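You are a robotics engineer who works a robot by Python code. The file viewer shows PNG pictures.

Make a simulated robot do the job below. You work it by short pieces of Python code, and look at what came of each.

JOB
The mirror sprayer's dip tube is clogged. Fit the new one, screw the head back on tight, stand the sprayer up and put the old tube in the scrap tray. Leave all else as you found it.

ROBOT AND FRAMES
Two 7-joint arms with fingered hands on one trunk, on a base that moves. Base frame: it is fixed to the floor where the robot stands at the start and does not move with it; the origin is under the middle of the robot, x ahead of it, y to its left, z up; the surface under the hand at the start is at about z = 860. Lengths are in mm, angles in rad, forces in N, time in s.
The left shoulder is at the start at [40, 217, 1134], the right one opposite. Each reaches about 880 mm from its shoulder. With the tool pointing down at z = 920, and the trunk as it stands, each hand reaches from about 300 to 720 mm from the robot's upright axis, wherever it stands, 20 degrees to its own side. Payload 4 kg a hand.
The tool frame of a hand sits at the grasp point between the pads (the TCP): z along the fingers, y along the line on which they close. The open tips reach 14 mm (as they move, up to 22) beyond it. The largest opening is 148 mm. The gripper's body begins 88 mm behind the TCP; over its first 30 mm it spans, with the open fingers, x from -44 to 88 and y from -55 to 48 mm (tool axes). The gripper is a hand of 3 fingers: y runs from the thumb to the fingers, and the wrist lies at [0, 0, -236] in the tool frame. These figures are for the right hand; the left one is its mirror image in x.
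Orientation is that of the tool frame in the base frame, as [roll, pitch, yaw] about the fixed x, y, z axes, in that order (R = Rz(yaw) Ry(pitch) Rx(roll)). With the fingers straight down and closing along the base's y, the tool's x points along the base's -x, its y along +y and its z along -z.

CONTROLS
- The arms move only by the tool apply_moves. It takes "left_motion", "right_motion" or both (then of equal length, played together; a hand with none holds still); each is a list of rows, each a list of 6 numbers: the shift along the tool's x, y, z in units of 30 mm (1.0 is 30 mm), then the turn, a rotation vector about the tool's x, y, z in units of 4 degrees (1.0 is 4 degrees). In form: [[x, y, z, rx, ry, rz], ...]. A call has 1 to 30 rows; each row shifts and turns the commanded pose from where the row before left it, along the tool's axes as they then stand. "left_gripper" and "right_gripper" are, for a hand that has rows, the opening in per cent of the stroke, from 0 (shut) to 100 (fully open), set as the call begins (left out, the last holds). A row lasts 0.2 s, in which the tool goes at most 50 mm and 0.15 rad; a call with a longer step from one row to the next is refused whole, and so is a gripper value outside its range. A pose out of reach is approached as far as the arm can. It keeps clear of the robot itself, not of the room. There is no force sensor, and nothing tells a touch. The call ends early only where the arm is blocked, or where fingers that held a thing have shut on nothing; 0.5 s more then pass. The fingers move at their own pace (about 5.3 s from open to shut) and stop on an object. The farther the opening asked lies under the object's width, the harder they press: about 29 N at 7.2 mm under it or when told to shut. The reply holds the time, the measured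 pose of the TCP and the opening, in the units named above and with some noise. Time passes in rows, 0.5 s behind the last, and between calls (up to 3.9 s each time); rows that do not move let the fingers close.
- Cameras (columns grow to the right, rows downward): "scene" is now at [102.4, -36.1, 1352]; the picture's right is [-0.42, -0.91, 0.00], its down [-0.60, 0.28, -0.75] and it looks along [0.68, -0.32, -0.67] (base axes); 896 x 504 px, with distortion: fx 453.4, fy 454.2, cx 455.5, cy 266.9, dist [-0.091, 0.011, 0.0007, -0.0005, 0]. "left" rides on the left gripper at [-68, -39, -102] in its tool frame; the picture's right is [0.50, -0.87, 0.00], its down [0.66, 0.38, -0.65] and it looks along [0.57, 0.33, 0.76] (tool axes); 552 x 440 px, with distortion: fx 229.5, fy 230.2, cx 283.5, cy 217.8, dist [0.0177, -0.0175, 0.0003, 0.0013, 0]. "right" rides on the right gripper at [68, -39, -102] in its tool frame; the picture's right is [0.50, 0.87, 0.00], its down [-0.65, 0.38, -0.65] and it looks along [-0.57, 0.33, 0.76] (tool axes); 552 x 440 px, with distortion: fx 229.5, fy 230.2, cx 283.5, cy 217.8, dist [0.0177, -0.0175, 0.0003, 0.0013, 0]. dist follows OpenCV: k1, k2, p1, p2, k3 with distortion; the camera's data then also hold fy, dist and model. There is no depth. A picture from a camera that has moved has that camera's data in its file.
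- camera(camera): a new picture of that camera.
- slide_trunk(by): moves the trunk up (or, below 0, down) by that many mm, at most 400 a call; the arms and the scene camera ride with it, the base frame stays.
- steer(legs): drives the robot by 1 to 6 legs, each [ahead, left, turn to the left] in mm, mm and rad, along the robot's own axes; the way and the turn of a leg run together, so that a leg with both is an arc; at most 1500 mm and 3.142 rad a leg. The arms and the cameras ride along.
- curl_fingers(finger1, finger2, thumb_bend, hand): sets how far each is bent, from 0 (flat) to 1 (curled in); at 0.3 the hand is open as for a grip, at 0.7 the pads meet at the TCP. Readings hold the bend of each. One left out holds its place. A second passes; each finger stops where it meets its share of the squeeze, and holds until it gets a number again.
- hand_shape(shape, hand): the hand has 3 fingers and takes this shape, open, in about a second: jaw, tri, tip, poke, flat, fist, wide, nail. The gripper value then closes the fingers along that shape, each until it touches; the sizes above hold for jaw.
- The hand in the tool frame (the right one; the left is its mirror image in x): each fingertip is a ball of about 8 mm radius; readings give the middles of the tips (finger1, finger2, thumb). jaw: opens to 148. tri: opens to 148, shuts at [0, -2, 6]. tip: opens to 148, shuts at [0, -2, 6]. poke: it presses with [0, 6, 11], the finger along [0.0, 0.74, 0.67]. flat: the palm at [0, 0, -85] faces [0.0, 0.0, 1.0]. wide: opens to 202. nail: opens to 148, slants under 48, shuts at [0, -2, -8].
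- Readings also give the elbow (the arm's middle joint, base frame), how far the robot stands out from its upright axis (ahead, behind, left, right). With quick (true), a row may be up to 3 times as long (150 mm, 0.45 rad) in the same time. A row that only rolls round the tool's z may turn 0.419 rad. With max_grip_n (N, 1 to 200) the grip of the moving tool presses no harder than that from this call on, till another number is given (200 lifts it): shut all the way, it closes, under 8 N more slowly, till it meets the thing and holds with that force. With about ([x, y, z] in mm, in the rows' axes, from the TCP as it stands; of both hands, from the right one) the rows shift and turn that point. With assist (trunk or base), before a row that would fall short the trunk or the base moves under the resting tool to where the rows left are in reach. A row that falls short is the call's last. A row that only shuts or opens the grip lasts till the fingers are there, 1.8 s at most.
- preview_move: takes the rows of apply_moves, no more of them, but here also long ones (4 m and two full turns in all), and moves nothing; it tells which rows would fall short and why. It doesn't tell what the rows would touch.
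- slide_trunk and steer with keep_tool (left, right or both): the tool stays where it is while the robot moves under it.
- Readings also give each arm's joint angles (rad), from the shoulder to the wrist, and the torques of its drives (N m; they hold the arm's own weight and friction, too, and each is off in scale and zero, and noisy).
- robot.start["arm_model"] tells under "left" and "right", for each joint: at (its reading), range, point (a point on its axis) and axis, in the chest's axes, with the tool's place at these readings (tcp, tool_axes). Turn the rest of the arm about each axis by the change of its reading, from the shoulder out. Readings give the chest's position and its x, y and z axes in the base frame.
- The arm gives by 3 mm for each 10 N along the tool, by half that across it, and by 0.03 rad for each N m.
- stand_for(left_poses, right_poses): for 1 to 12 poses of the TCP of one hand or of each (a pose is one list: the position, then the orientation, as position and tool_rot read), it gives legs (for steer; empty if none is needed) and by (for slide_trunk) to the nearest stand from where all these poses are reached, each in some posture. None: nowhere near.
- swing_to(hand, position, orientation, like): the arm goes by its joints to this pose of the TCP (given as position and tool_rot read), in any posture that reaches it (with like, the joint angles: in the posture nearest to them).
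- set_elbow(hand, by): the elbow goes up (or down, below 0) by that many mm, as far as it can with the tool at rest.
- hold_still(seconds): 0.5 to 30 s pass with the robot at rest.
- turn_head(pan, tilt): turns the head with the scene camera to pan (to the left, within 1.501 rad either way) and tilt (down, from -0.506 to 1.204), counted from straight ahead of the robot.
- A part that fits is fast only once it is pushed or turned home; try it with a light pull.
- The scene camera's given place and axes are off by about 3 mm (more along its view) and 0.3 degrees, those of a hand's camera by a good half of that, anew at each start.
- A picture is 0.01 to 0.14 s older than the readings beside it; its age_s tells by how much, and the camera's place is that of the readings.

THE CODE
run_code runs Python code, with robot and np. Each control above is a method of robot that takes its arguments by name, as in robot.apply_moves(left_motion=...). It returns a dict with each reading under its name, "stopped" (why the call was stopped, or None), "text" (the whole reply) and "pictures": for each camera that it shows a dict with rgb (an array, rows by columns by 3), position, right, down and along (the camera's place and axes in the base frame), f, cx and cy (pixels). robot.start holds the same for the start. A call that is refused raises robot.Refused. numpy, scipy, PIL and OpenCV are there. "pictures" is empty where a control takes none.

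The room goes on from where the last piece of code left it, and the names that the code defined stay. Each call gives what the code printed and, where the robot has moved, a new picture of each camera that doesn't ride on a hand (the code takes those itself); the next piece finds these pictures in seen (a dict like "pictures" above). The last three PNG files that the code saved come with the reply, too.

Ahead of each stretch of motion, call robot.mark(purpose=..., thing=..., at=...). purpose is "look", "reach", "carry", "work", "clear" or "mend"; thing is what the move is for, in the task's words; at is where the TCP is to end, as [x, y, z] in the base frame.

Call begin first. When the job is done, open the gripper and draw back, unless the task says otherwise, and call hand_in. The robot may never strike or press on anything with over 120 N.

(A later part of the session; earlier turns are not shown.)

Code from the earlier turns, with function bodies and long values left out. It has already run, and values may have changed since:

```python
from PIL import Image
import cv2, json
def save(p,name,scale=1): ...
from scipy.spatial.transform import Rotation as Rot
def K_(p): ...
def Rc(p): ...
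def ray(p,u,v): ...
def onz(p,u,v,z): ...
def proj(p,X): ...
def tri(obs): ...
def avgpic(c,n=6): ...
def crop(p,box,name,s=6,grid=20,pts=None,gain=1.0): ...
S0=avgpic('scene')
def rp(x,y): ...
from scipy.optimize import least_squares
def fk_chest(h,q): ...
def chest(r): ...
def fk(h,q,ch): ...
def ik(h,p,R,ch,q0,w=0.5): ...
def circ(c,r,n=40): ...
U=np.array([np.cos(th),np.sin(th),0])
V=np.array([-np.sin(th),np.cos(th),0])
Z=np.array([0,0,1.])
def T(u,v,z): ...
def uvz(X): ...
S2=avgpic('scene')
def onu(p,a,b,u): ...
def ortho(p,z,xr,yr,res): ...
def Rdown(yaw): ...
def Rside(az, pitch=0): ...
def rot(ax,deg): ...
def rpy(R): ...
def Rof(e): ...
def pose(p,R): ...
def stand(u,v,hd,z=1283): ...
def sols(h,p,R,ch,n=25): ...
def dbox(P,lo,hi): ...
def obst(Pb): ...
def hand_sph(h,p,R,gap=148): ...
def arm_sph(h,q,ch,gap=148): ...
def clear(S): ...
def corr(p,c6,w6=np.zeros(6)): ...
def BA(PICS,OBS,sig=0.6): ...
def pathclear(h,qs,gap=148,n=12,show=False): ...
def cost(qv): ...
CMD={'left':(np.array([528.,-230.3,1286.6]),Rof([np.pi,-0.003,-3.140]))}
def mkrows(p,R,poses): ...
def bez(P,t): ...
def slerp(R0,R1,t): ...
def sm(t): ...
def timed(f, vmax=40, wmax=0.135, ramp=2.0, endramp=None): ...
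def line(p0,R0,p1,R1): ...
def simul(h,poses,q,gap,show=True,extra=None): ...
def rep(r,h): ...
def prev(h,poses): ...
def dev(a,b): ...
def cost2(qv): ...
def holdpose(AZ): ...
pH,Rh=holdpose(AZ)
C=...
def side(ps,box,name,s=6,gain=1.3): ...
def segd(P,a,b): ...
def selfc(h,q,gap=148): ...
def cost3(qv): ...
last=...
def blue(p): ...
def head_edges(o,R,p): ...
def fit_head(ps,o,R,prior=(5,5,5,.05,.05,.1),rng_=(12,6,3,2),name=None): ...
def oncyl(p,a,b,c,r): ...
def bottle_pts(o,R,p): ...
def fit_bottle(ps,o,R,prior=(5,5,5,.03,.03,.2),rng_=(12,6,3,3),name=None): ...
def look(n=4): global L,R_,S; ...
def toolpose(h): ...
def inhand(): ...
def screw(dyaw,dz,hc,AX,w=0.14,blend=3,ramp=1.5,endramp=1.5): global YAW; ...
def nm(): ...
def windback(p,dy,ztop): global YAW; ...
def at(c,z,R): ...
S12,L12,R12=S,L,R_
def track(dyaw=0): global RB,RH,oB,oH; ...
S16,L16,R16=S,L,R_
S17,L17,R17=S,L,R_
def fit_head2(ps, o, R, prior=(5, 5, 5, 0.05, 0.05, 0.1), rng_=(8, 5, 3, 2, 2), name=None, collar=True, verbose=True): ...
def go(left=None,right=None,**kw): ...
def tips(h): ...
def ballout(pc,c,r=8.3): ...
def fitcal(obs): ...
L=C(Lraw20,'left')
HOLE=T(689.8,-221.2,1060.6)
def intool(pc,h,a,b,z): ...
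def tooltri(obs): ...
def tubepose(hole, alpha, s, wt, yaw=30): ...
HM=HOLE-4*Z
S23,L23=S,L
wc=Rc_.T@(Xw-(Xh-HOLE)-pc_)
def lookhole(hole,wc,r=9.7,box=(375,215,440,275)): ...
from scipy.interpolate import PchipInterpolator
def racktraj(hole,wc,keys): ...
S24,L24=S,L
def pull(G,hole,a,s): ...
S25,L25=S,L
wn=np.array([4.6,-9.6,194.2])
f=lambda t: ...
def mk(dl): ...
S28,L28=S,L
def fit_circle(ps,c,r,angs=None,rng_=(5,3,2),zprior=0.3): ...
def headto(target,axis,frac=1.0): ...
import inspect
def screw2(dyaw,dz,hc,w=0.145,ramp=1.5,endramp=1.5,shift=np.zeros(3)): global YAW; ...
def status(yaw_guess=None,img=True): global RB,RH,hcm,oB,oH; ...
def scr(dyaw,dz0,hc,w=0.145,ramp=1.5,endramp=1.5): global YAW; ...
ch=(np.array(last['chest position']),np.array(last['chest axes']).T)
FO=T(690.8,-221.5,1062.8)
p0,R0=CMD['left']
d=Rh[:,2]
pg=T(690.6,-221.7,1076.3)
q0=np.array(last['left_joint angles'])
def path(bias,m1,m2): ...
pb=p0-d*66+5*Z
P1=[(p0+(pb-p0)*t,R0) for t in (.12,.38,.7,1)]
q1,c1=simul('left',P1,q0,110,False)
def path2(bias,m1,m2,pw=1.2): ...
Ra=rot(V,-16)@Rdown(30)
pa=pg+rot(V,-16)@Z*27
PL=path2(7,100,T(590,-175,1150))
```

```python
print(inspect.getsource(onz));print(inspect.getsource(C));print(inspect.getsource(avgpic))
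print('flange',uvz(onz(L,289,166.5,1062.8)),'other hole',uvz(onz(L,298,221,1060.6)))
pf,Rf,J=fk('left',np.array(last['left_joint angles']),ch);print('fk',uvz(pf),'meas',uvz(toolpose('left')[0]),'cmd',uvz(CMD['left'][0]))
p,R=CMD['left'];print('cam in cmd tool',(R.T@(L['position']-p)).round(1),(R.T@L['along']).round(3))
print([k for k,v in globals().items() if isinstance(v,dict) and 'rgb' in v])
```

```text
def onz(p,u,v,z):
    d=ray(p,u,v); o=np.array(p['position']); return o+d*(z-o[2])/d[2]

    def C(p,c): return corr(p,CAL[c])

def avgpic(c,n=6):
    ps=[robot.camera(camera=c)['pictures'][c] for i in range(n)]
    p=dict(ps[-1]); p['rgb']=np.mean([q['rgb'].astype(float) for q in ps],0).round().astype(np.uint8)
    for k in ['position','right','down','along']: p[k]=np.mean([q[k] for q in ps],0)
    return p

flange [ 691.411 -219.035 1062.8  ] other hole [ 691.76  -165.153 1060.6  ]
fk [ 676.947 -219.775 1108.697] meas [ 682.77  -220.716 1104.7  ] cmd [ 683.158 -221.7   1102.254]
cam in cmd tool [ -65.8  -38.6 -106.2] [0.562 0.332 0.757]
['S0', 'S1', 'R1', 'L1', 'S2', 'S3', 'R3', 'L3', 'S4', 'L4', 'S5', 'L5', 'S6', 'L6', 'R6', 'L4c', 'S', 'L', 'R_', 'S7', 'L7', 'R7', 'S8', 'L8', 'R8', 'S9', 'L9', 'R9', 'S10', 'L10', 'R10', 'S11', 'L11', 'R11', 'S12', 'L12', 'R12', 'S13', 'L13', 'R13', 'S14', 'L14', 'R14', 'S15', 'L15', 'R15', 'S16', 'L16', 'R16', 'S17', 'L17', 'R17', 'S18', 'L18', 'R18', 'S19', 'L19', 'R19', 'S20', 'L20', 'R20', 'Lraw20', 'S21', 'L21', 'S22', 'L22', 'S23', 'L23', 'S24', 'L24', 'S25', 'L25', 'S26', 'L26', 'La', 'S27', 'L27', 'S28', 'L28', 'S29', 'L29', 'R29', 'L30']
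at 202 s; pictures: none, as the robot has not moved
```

```python
pg=T(690.8,-221.2,1076.0)
def f(t):
    a=16+(3-16)*t**1.3;s=27*(1-t)
    return pg+rot(V,-a)@Z*s,rot(V,-a)@Rdown(30)
PL=timed(f,8,0.06,1.5,2.5);print(len(PL),simul('left',PL,np.array(last['left_joint angles']),28,False))
robot.mark(purpose='reach',thing='old dip tube in the rack',at=pg.tolist())
r=go(left=PL)
look()
print(proj(L,FO[None]))
side([L,L23,L24],(243,143,323,223),nm(),8,gain=1.3)
crop(L,(235,130,335,230),nm(),9,grid=5,gain=1.3,pts=proj(L,np.vstack([circ(FO,13,24),FO+14*Z])))
```

```text
7 (array([ 1.893,  0.227, -2.266,  1.02 , -1.403,  1.443, -2.442]), {'table': 200, 'shelf': 16, 'rack': 0, 'tray': 278, 'card': 199, 'bottle': 166, 'head': 146})
left t 203.7 stop None pos [ 716.  -115.  1079.1] err [-0.3 -0.8  3.1] [-2. -4. -4.] gap 28.2
   q [1.892, 0.267, -2.192, 1.075, -1.494, 1.471, -2.403] tq [21.34, 0.67, 4.69, -1.85, 0.13, 0.25, -0.07] tips [[-18.4, 11.0, 6.2], [18.4, 11.0, 5.5], [0.7, -22.5, 5.9]] el [ 461.  -47. 1379.] chz 1284.2
["left joints allow a turn about the tool's z of: [0.524, -5.411]"]
[[283.934 186.491]]
at 204 s; pictures: scene, p108.png, p109.png
```

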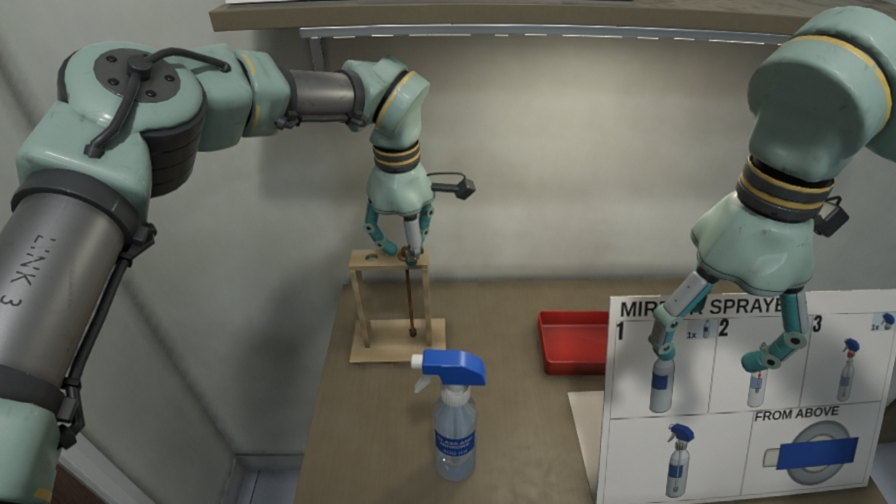

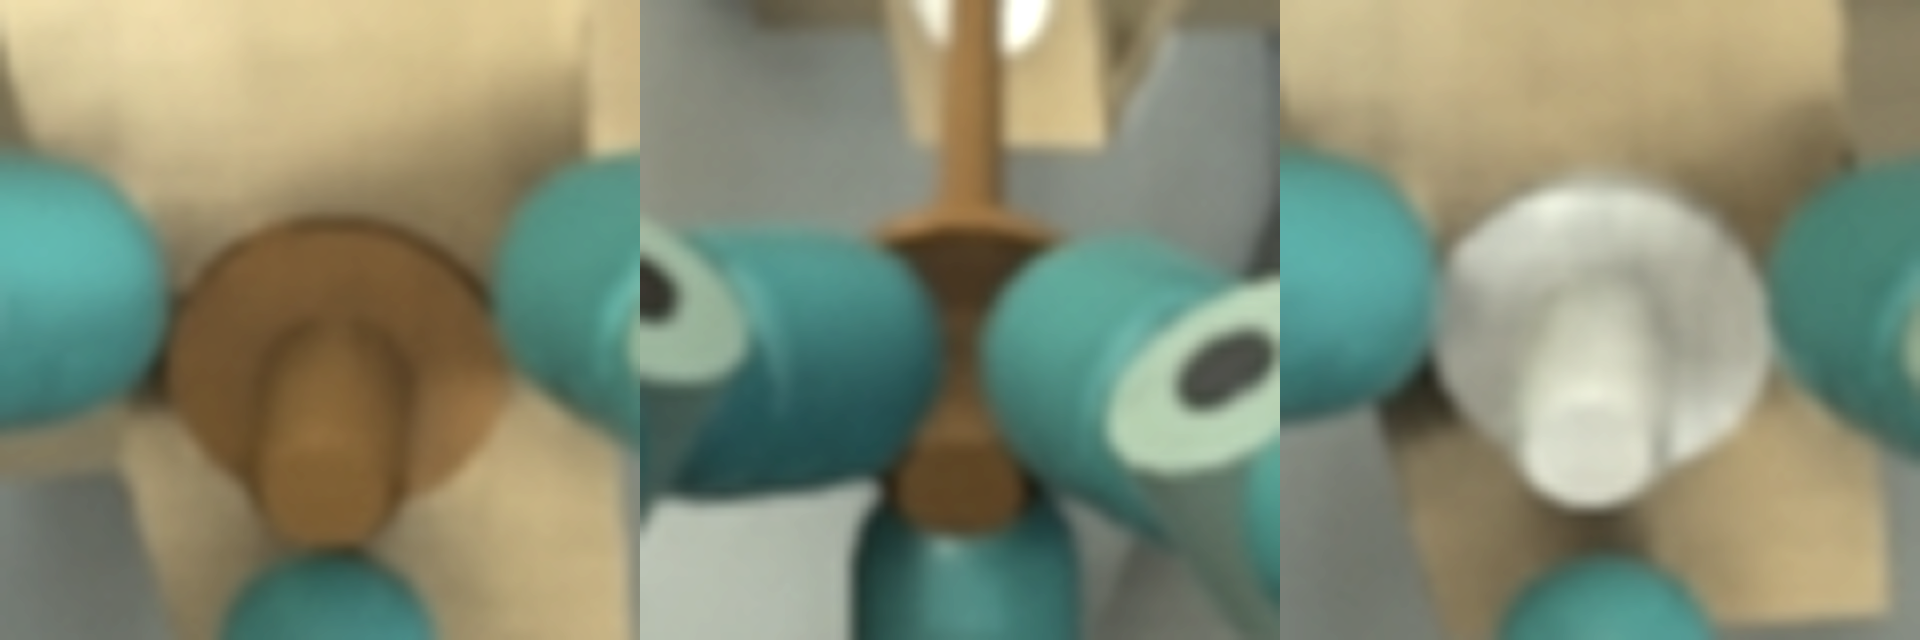

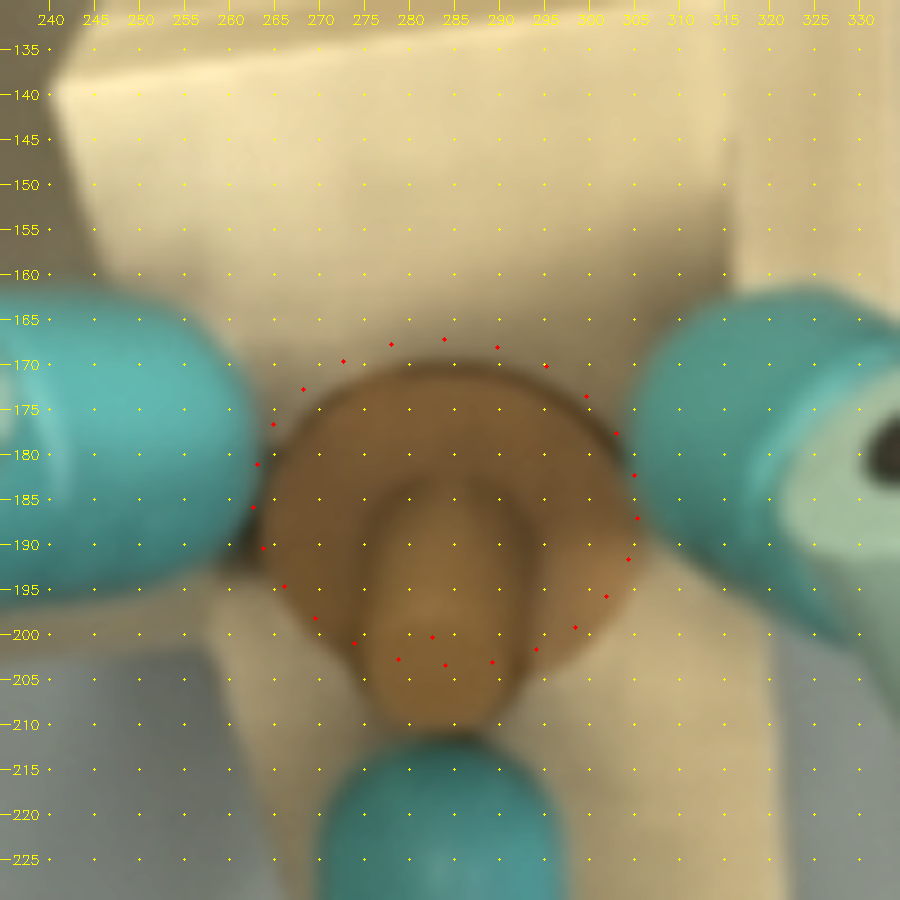

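```python
Rn=CMD['left'][1];pg=pg+1.2*V+0.4*Z
r=go(left=[(pg,Rn)]*10,lg=0,max_grip_n=12)
look()
side([L,L23,L25],(243,143,323,223),nm(),8,gain=1.3)
crop(S,(375,230,440,345),nm(),9,grid=5,gain=1.3,pts=proj(S,np.vstack([circ(FO,13,24),FO+14*Z,FO-190*Z])))
print(wn, wc if 'wc' in globals() else None)
```

```text
left t 205.7 stop None pos [ 716.7 -113.  1079.4] err [ 0.6 -0.   3. ] [-2. -2. -3.] gap 7.9
   q [1.892, 0.271, -2.192, 1.075, -1.492, 1.475, -2.409] tq [21.55, 1.25, 4.25, -1.81, -0.16, 0.03, -0.05] tips [[-9.9, 6.5, 5.5], [10.0, 5.8, 4.9], [0.0, -10.9, 6.1]] el [ 460.  -48. 1380.] chz 1284.2
["left joints allow a turn about the tool's z of: [0.524, -5.411]"]
[  4.6  -9.6 194.2] [  1.845  -0.951 194.725]
at 206 s; pictures: scene, p110.png, p111.png
```

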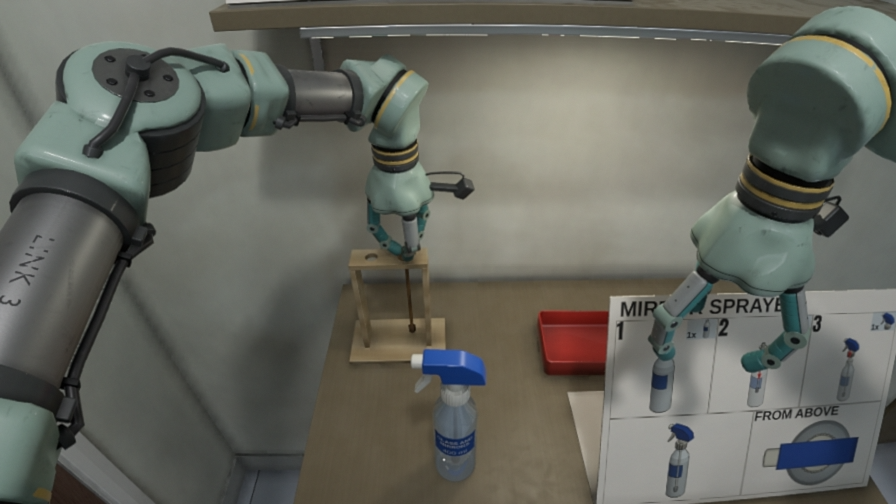

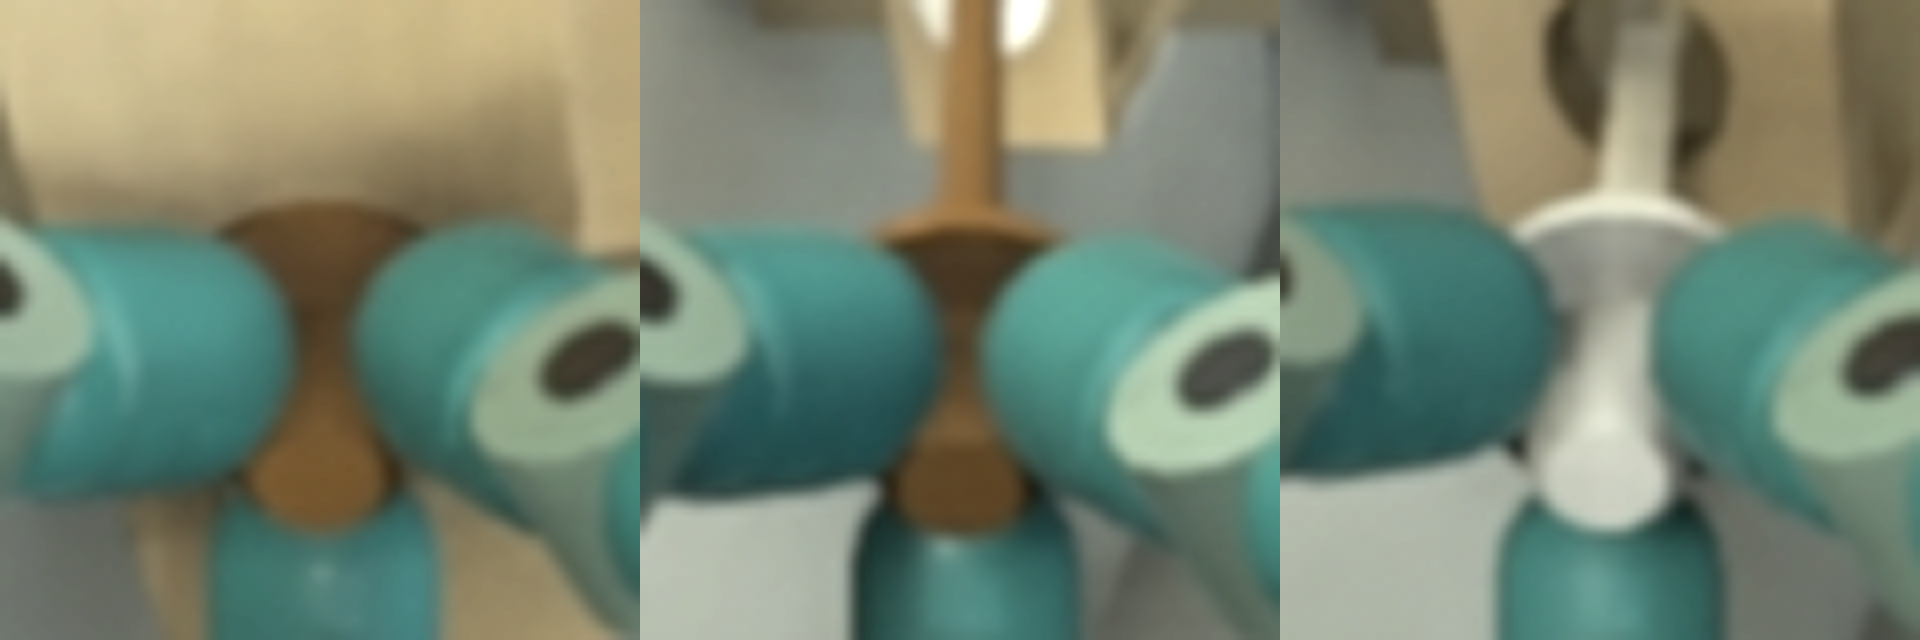

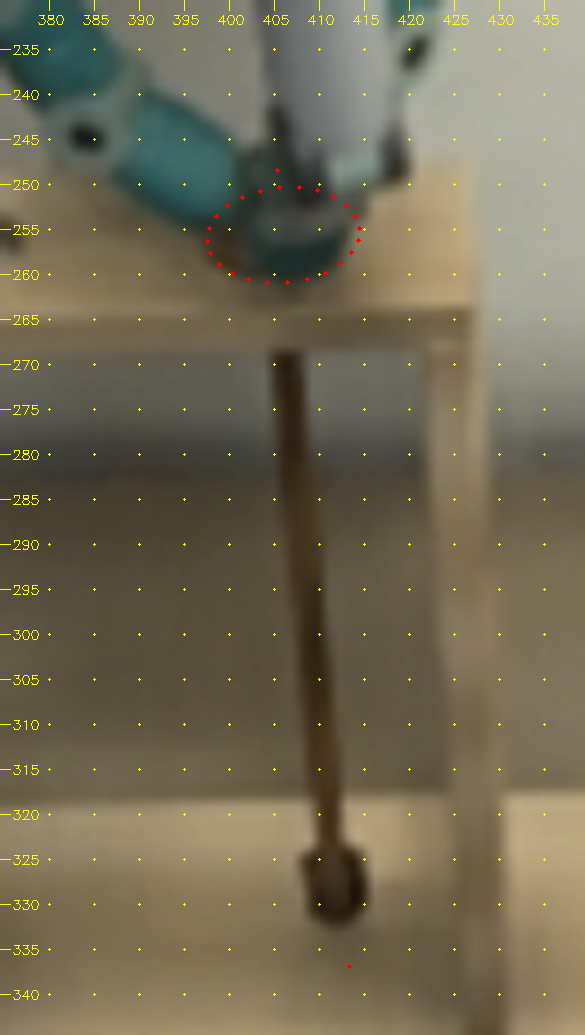

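```python
G=CMD['left'];wo=np.array([2.2,-2.5,194.7])
keys=np.array([(0,0),(2.5,4),(8,11),(13.5,25),(16,45)],float);I=PchipInterpolator(np.linspace(0,1,5),keys)
A=pull(G,HM,16,45);B=tubepose(HM,18.3,-30,wo)
print(uvz(A[0]),uvz(tubepose(HM,18.3,-130,wo)[0]),uvz(B[0]))
f=lambda t: pull(G,HM,*I(t*2)) if t<.5 else line(*A,*B)(t*2-1)
PL=timed(f,18,0.055,2,3)
q=np.array(last['left_joint angles']);print(len(PL),simul('left',PL,q,9,False))
for p,R in PL:
    a=p+R@[0,0,8];b=p+R@wo;X=a+(b-a)*(HM[2]-a[2])/(b[2]-a[2]);print(uvz(X-HM).round(1),end=' ')
robot.mark(purpose='carry',thing='old dip tube (out of the rack, to the scrap tray)',at=PL[-1][0].tolist())
r=go(left=PL)
lookhole(HOLE,wo,box=(375,225,440,290))
```

```text
[ 672.9   -220.    1119.165] [ 669.349 -221.151 1118.013] [ 637.949 -221.151 1212.955]
14 (array([ 2.09 ,  0.462, -1.911,  1.57 , -1.905,  1.621, -2.048]), {'table': 202, 'shelf': 17, 'rack': 1, 'tray': 285, 'card': 197, 'bottle': 167, 'head': 140})
[1.9 1.3 0. ] [2.  1.3 0. ] [2.2 1.3 0. ] [2.3 1.4 0. ] [2.6 1.4 0. ] [3.2 1.5 0. ] [3.4 1.5 0. ] [2.7 1.3 0. ] [2.1 1.1 0. ] [1.4 0.8 0. ] [0.8 0.5 0. ] [0.4 0.2 0. ] [0.1 0.1 0. ] [-0.  0.  0.] left t 209.1 stop None pos [ 663.6 -120.7 1216.6] err [-0.5  1.4  3.6] [-2. -1.  0.] gap 8.4
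   q [2.258, 0.41, -2.162, 1.602, -1.651, 1.384, -1.988] tq [18.0, -0.21, 5.37, -2.22, -0.33, -0.05, -0.03] tips [[-9.9, 6.5, 5.5], [10.0, 5.8, 4.9], [0.0, -10.9, 6.1]] el [ 400.   11. 1490.] chz 1284.2
["left joints allow a turn about the tool's z of: [0.873, -5.061]"]
{'table': 341, 'shelf': 36, 'rack': 150, 'tray': 388, 'card': 245, 'bottle': 213, 'head': 161}
at 209 s; pictures: scene, p112.png, p113.png
```

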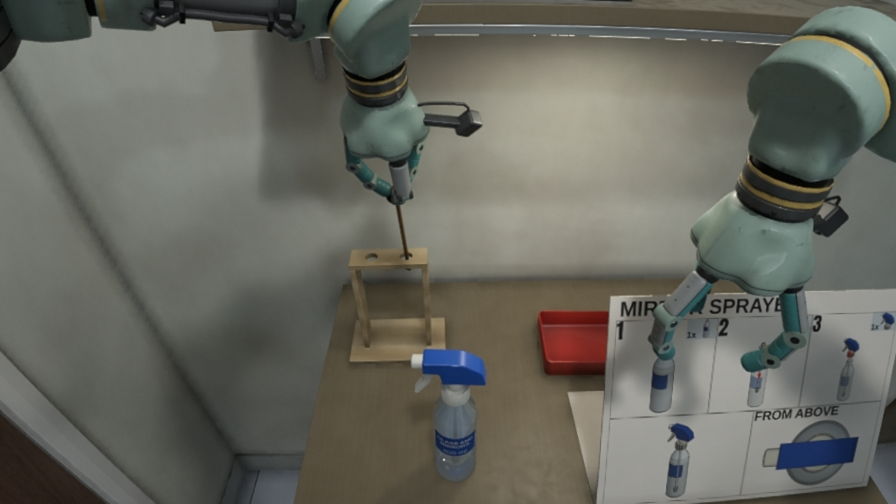

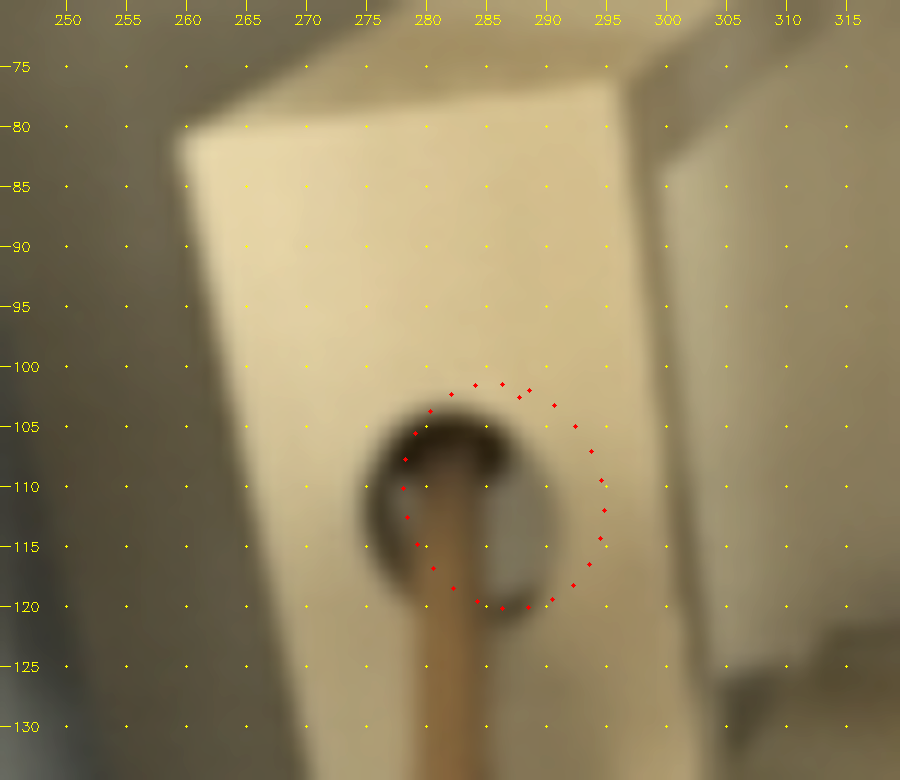

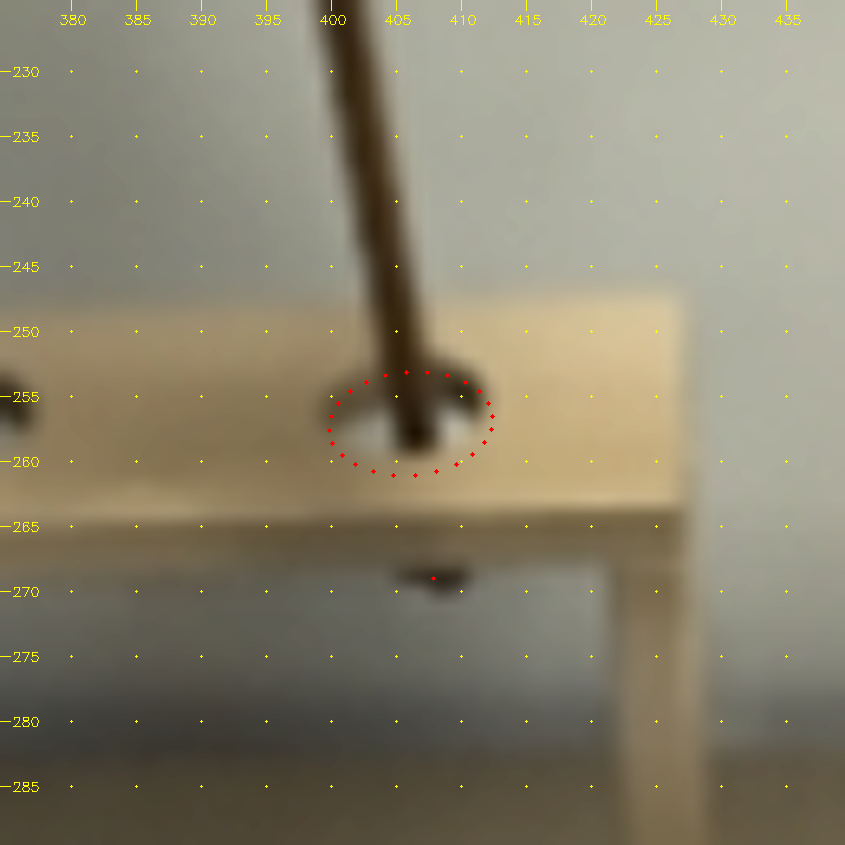

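```python
off=-2.2*U+0.5*V
def f(t):
    s=-30+54*t;p,R=tubepose(HM,18.3,s,wo);return p+off*sm(min(1,t/.2)),R
PL=timed(f,7,0.05,2,2)
q=np.array(last['left_joint angles']);print(len(PL),simul('left',PL,q,9,False))
r=go(left=PL)
lookhole(HOLE,wo,box=(375,215,440,280))
```

```text
10 (array([ 2.312,  0.408, -2.103,  1.565, -1.64 ,  1.515, -2.073]), {'table': 336, 'shelf': 17, 'rack': 143, 'tray': 382, 'card': 240, 'bottle': 211, 'head': 162})
left t 211.5 stop None pos [ 644.  -123.8 1267. ] err [-1.   0.7  2.8] [-2. -1. -1.] gap 8.4
   q [2.353, 0.41, -2.136, 1.593, -1.6, 1.482, -2.059] tq [17.25, -0.12, 4.98, -3.1, -0.13, 0.15, -0.1] tips [[-9.9, 6.5, 5.5], [10.0, 5.8, 4.9], [0.0, -10.9, 6.1]] el [ 377.   13. 1516.] chz 1284.2
["left joints allow a turn about the tool's z of: [0.873, -5.061]"]
{'table': 392, 'shelf': 21, 'rack': 204, 'tray': 430, 'card': 281, 'bottle': 242, 'head': 192}
at 211 s; pictures: scene, p114.png, p115.png
```

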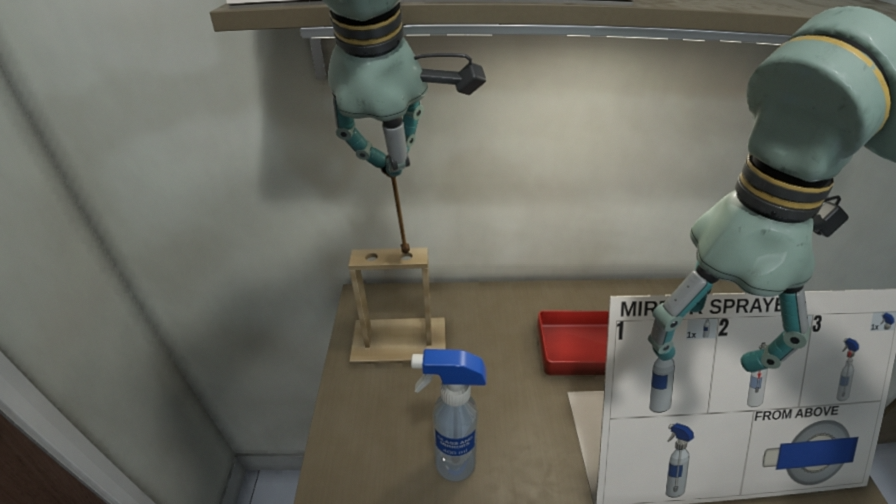

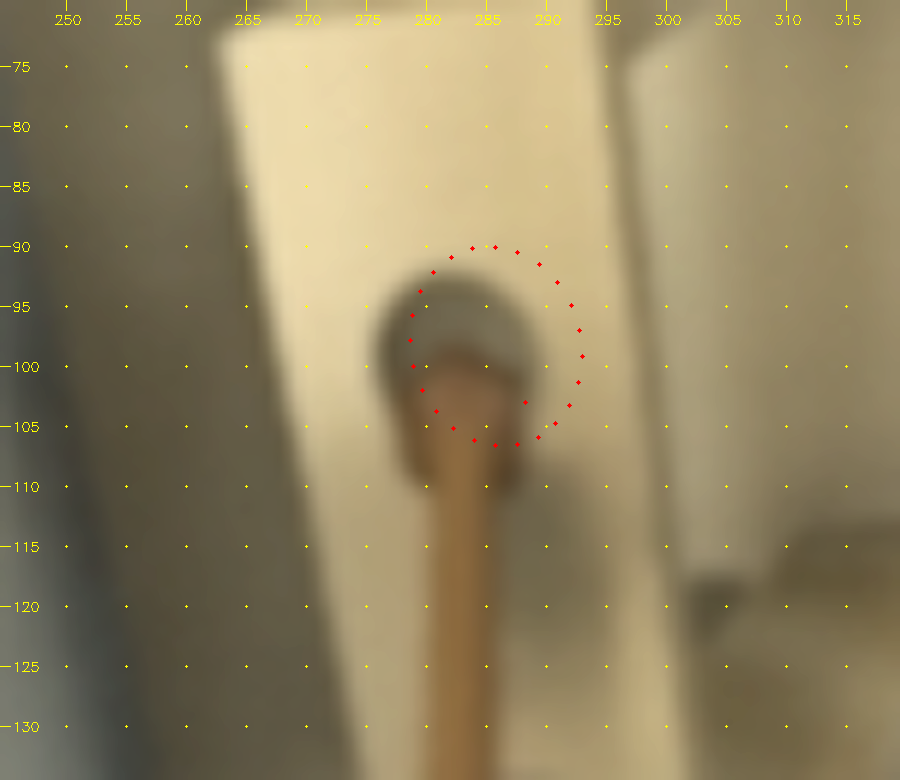

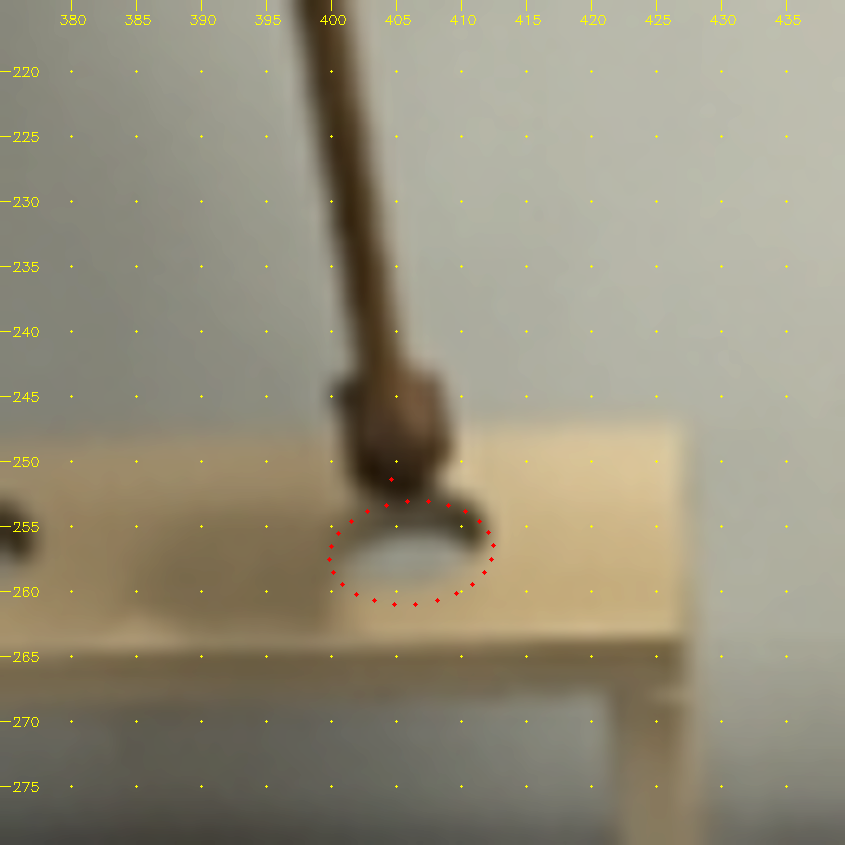

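```python
def rect(u0,u1,v0,v1,z,n=12):
    c=[(u0,v0),(u1,v0),(u1,v1),(u0,v1),(u0,v0)]
    return np.array([T(a[0]+(b[0]-a[0])*t,a[1]+(b[1]-a[1])*t,z) for a,b in zip(c[:-1],c[1:]) for t in np.arange(n)/n])
TR=rect(614,733,-461,-700,890)
ims=[]
for k in ['S0','S1','S2','S3','S4','S5','L1','L3','L4','L5','R1','R3','R6','R7','R8','R9','R10','R11','R12','R13','R14','R15','R16','R17','R18','R19','R20','R29','L17','L18','L19','L28']:
    im=globals()[k]['rgb'].astype(int);m=(im[...,0]>70)&(im[...,0]>2.2*im[...,1])&(im[...,0]>2.2*im[...,2]);print(k,m.sum(),end='; ')
crop(S,(520,290,700,400),nm(),8,grid=10,gain=1.3,pts=proj(S,TR))
Image.fromarray(np.vstack([S0['rgb'],S2['rgb']])).save(nm())
Image.fromarray(np.hstack([L['rgb'],R_['rgb']])).save(nm())
```

```text
S0 284; S1 2758; S2 3059; S3 3390; S4 3370; S5 3376; L1 0; L3 1; L4 2073; L5 304; R1 2; R3 0; R6 0; R7 0; R8 2; R9 2334; R10 2366; R11 1773; R12 3845; R13 4; R14 2007; R15 0; R16 12659; R17 3234; R18 2676; R19 255; R20 1458; R29 2752; L17 354; L18 352; L19 1075; L28 2203;
at 211 s; pictures: p116.png, p117.png, p118.png
```

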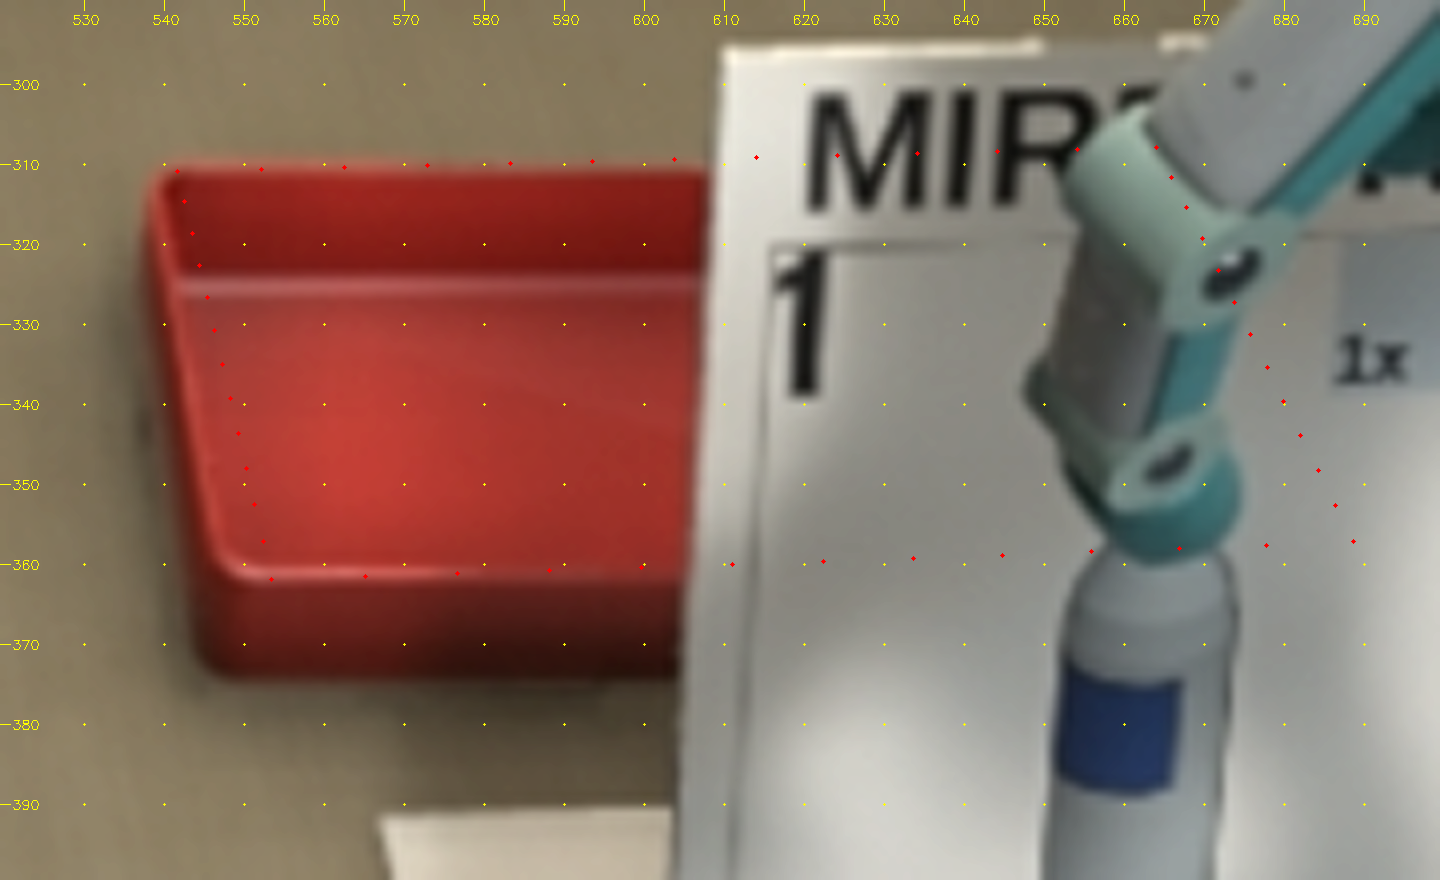

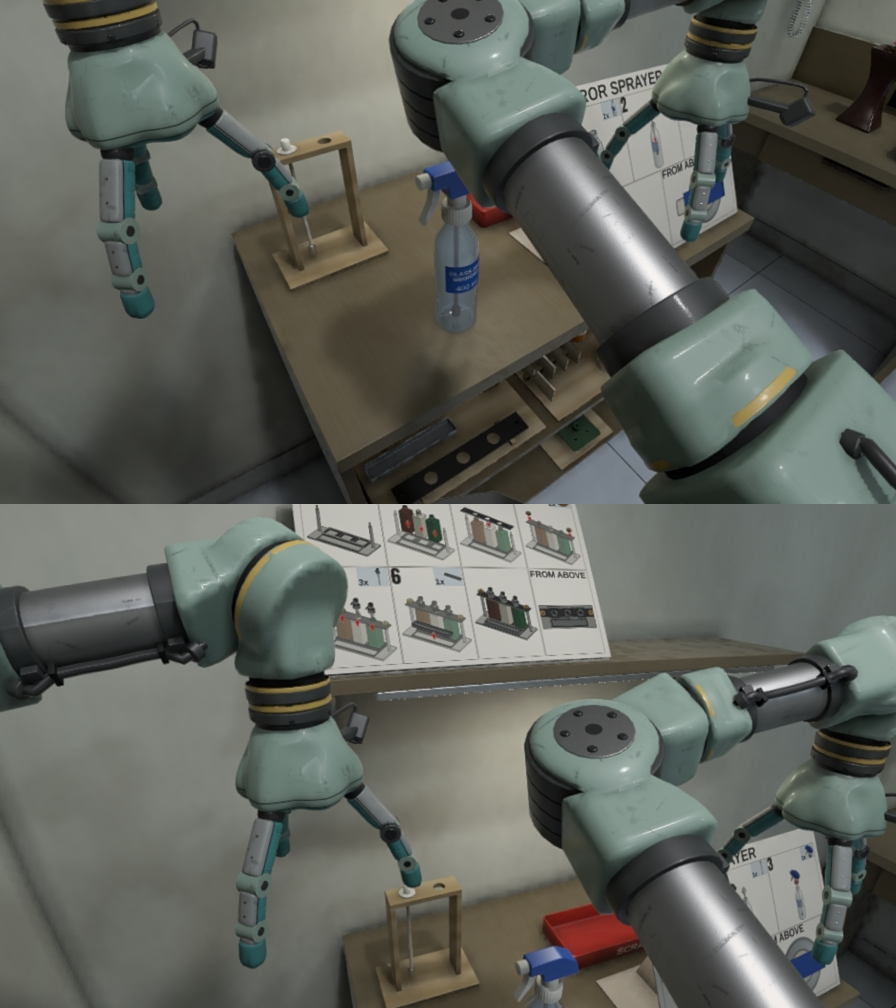

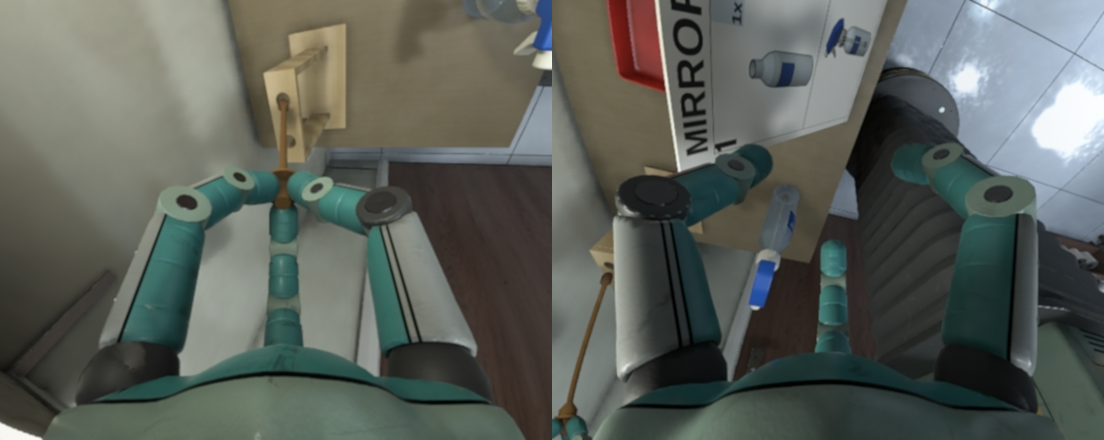

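```python
def ov(p,pts,s=1.6):
    im=cv2.resize(np.clip(p['rgb']*1.3,0,255).astype(np.uint8),None,fx=s,fy=s,interpolation=cv2.INTER_CUBIC)
    ok=(pts-p['position'])@np.array(p['along'])>50
    for q in proj(p,pts[ok]): cv2.circle(im,(int((q[0]+.5)*s),int((q[1]+.5)*s)),1,(0,255,0),-1)
    return im
TR=rect(614,733,-453,-700,890)
Image.fromarray(np.vstack([np.hstack([ov(R16,TR),ov(R12,TR)]),np.hstack([ov(R17,TR),ov(L28,TR)])])).save(nm())
```

```text
at 211 s; pictures: p119.png
```

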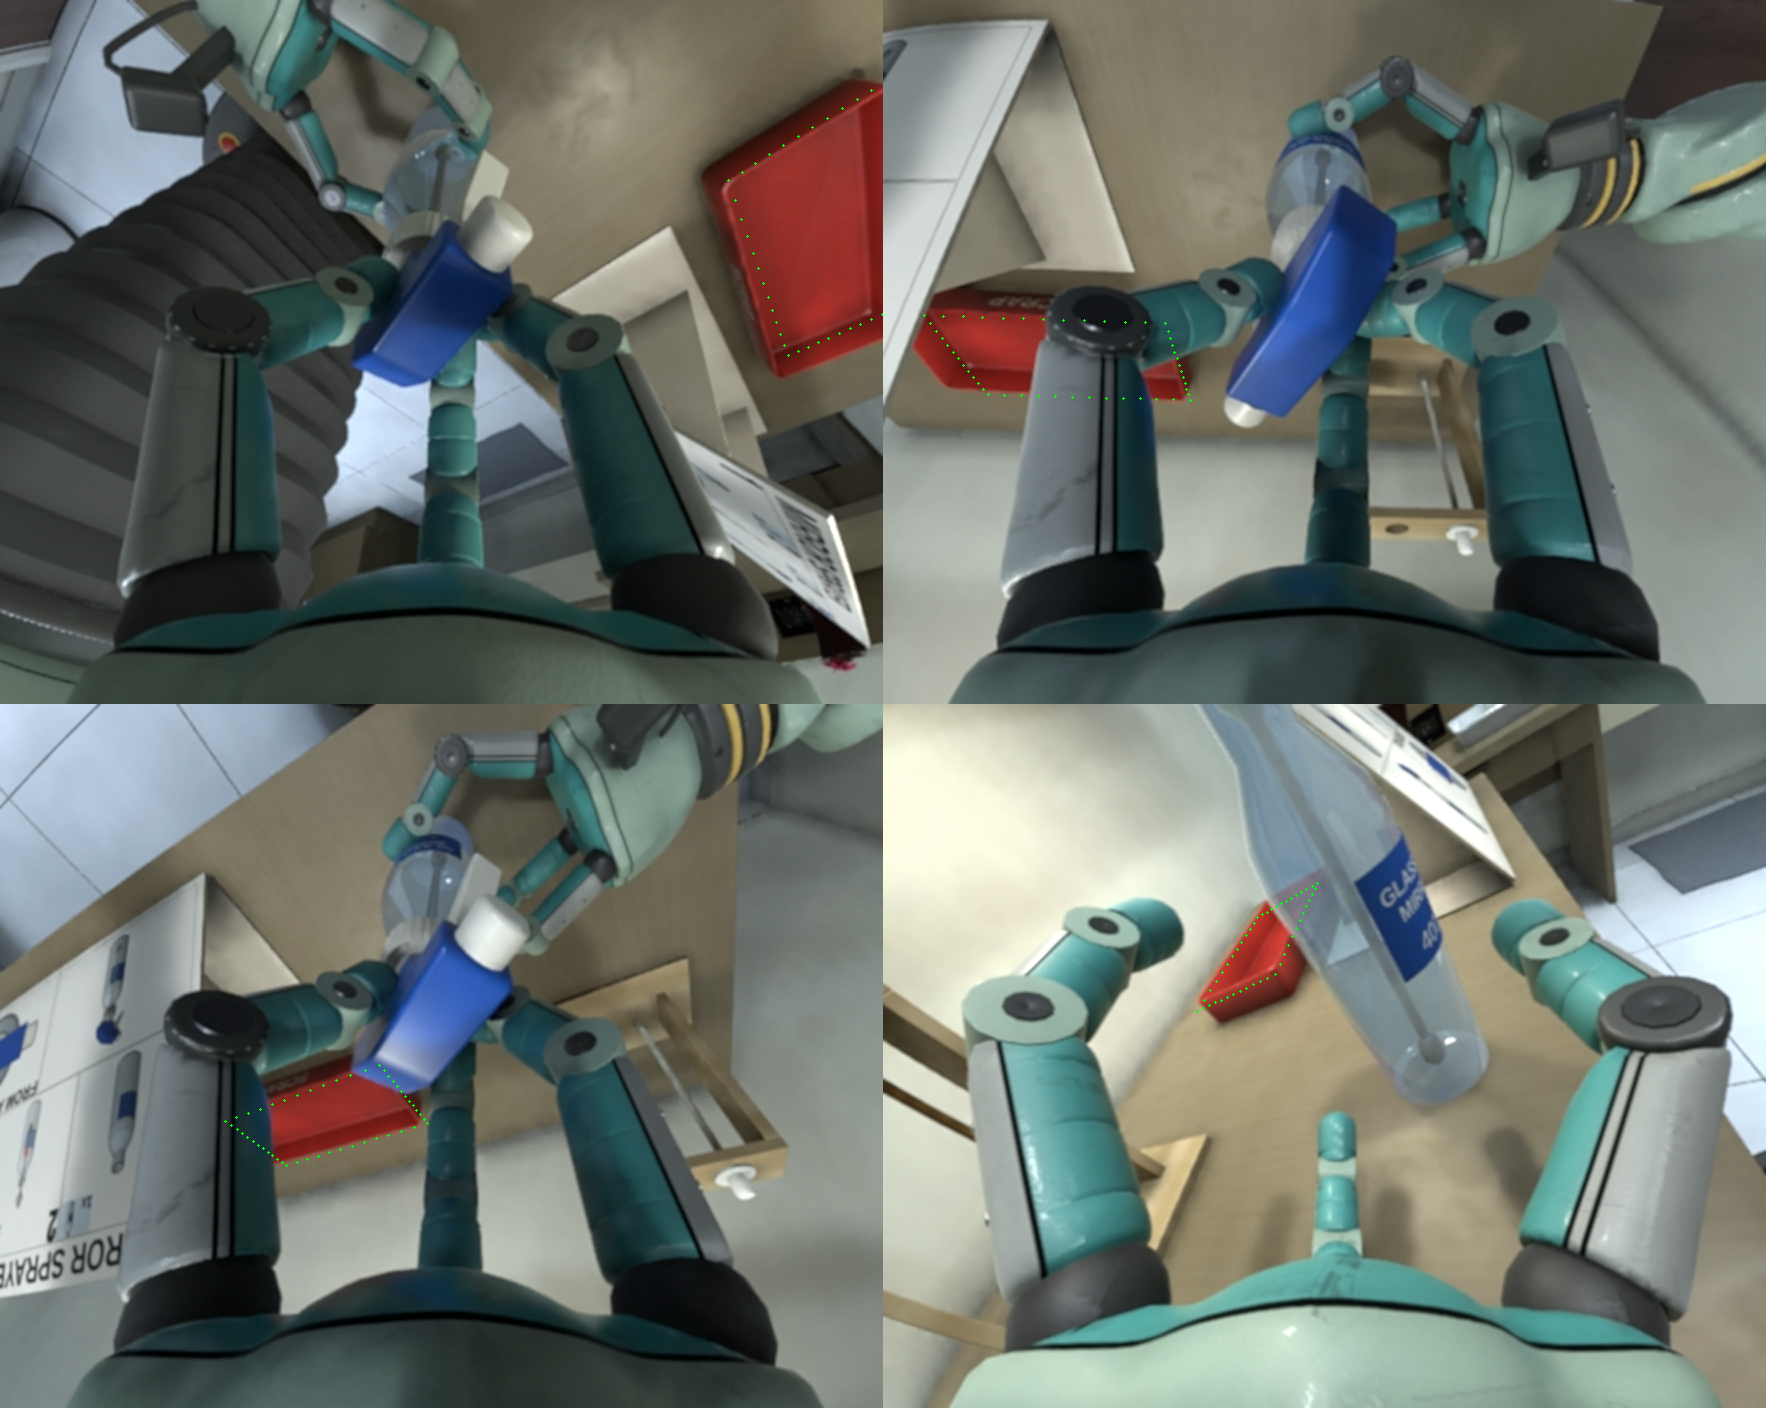

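```python
src=inspect.getsource(obst).replace('[612,-720,860],[735,-459,891]','[608,-735,860],[737,-450,891]').replace('[678,-262,860],[715,-133,1061]','[670,-258,860],[712,-133,1061]')
src=src.replace("    a=np.array([382","    o['tray']=np.minimum.reduce([dbox(P,[608,-735,860],[737,-450,864]),dbox(P,[608,-456,860],[737,-450,891]),dbox(P,[608,-735,860],[616,-450,891]),dbox(P,[731,-735,860],[737,-450,891]),dbox(P,[608,-735,860],[737,-722,891])])\n    a=np.array([382")
exec(src)
RNG=np.array(robot.start['arm_model']['left']['range'])
def ik_el(p,R,q,ez):
    def f(x):
        pf,Rf,J=fk('left',x,ch);return np.r_[pf-p,200*Rot.from_matrix(Rf.T@R).as_rotvec(),0.1*(J[3][2]-ez)]
    s=least_squares(f,np.clip(q,RNG[:,0]+.02,RNG[:,1]-.02),bounds=(RNG[:,0],RNG[:,1]));return s.x,np.linalg.norm(s.fun[:6])
wo=np.array([-0.7,2.5,194.7])
def lay(th,az,yaw,W):
    h=U*np.cos(np.radians(az))+V*np.sin(np.radians(az))
    R=rot(np.cross(-Z,h),th)@Rdown(yaw);return W-R@wo,R
qn=np.array(last['left_joint angles'])
for th in (66,72,77):
  for az in (-72,-78):
    for yaw in (50,0):
        p,R=lay(th,az,yaw,T(705,-682,872))
        s=[]
        for ez in (1120,1170,1220,1260):
            q,e=ik_el(p,R,np.array([1.4,.1,-2.1,1.1,-1.8,-.3,-1.5]),ez);c=clear(arm_sph('left',q,ch,12))
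            s.append((int(fk('left',q,ch)[2][3][2]),round(e,1),c['head'],c['rack']))
        print(th,az,yaw,uvz(p).round(),'tray',c['tray'],'tab',c['table'],'card',c['card'],s,q.round(2))
```

```text
66 -72 50 [ 648. -514.  952.] tray 26 tab 57 card 84 [(1169, np.float64(1.0), 18, 57), (1171, np.float64(0.0), 19, 56), (1220, np.float64(0.0), 20, 56), (1247, np.float64(0.2), 21, 57)] [ 1.54 -0.05 -2.57  1.09 -1.3  -0.55 -0.71]
66 -72 0 [ 648. -513.  950.] tray 42 tab 71 card 49 [(1167, np.float64(1.0), 19, 56), (1170, np.float64(0.0), 19, 56), (1220, np.float64(0.0), 20, 56), (1245, np.float64(0.2), 21, 56)] [ 1.53 -0.05 -2.57  1.09 -1.3  -0.55 -1.58]
66 -78 50 [ 666. -509.  952.] tray 26 tab 57 card 113 [(1175, np.float64(0.9), 30, 17), (1176, np.float64(0.1), 30, 17), (1220, np.float64(0.0), 30, 17), (1226, np.float64(0.6), 30, 18)] [ 1.48 -0.06 -2.57  0.86 -1.78 -0.65 -0.12]
66 -78 0 [ 666. -508.  950.] tray 39 tab 70 card 74 [(1173, np.float64(0.9), 30, 16), (1174, np.float64(0.1), 30, 17), (1219, np.float64(0.0), 29, 17), (1224, np.float64(0.7), 29, 17)] [ 1.47 -0.05 -2.57  0.86 -1.78 -0.65 -0.99]
72 -72 50 [ 645. -507.  932.] tray 1 tab 32 card 96 [(1122, np.float64(0.0), 15, 54), (1170, np.float64(0.0), 17, 54), (1212, np.float64(0.1), 7, 54), (1213, np.float64(0.7), 7, 55)] [ 1.44 -0.03 -2.57  1.04 -1.25 -0.7  -0.74]
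72 -72 0 [ 646. -506.  931.] tray 18 tab 49 card 63 [(1121, np.float64(0.0), 16, 54), (1169, np.float64(0.0), 17, 54), (1210, np.float64(0.2), 6, 54), (1211, np.float64(0.8), 7, 54)] [ 1.44 -0.03 -2.57  1.03 -1.26 -0.7  -1.6 ]
72 -78 50 [ 664. -502.  933.] tray 2 tab 32 card 127 [(1133, np.float64(0.2), 28, 12), (1170, np.float64(0.0), 24, 12), (1189, np.float64(0.6), 18, 12), (1191, np.float64(1.4), 18, 13)] [ 1.38 -0.04 -2.57  0.78 -1.66 -0.78 -0.19]
72 -78 0 [ 664. -501.  931.] tray 16 tab 46 card 89 [(1132, np.float64(0.2), 28, 11), (1170, np.float64(0.0), 23, 11), (1187, np.float64(0.7), 18, 12), (1188, np.float64(1.5), 18, 13)] [ 1.37 -0.04 -2.57  0.77 -1.66 -0.78 -1.06]
77 -72 50 [ 644. -502.  916.] tray -12 tab 11 card 108 [(1120, np.float64(0.0), 14, 54), (1169, np.float64(0.0), 8, 54), (1179, np.float64(0.7), 4, 55), (1180, np.float64(1.4), 4, 55)] [ 1.35 -0.03 -2.57  0.94 -1.25 -0.82 -0.7 ]
77 -72 0 [ 644. -502.  914.] tray 0 tab 29 card 75 [(1120, np.float64(0.0), 14, 54), (1170, np.float64(0.0), 7, 54), (1177, np.float64(0.7), 4, 54), (1178, np.float64(1.4), 4, 55)] [ 1.34 -0.03 -2.57  0.93 -1.25 -0.82 -1.56]
77 -78 50 [ 663. -497.  916.] tray -7 tab 12 card 139 [(1120, np.float64(0.0), 19, 10), (1150, np.float64(0.5), 10, 11), (1153, np.float64(1.7), 11, 12), (1156, np.float64(2.6), 12, 13)] [ 1.28 -0.05 -2.57  0.65 -1.61 -0.91 -0.18]
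77 -78 0 [ 663. -497.  914.] tray 0 tab 26 card 102 [(1120, np.float64(0.0), 18, 10), (1148, np.float64(0.6), 9, 11), (1151, np.float64(1.8), 11, 12), (1153, np.float64(2.7), 11, 12)] [ 1.27 -0.06 -2.57  0.64 -1.61 -0.91 -1.04]
at 211 s; pictures: none, as the robot has not moved
```

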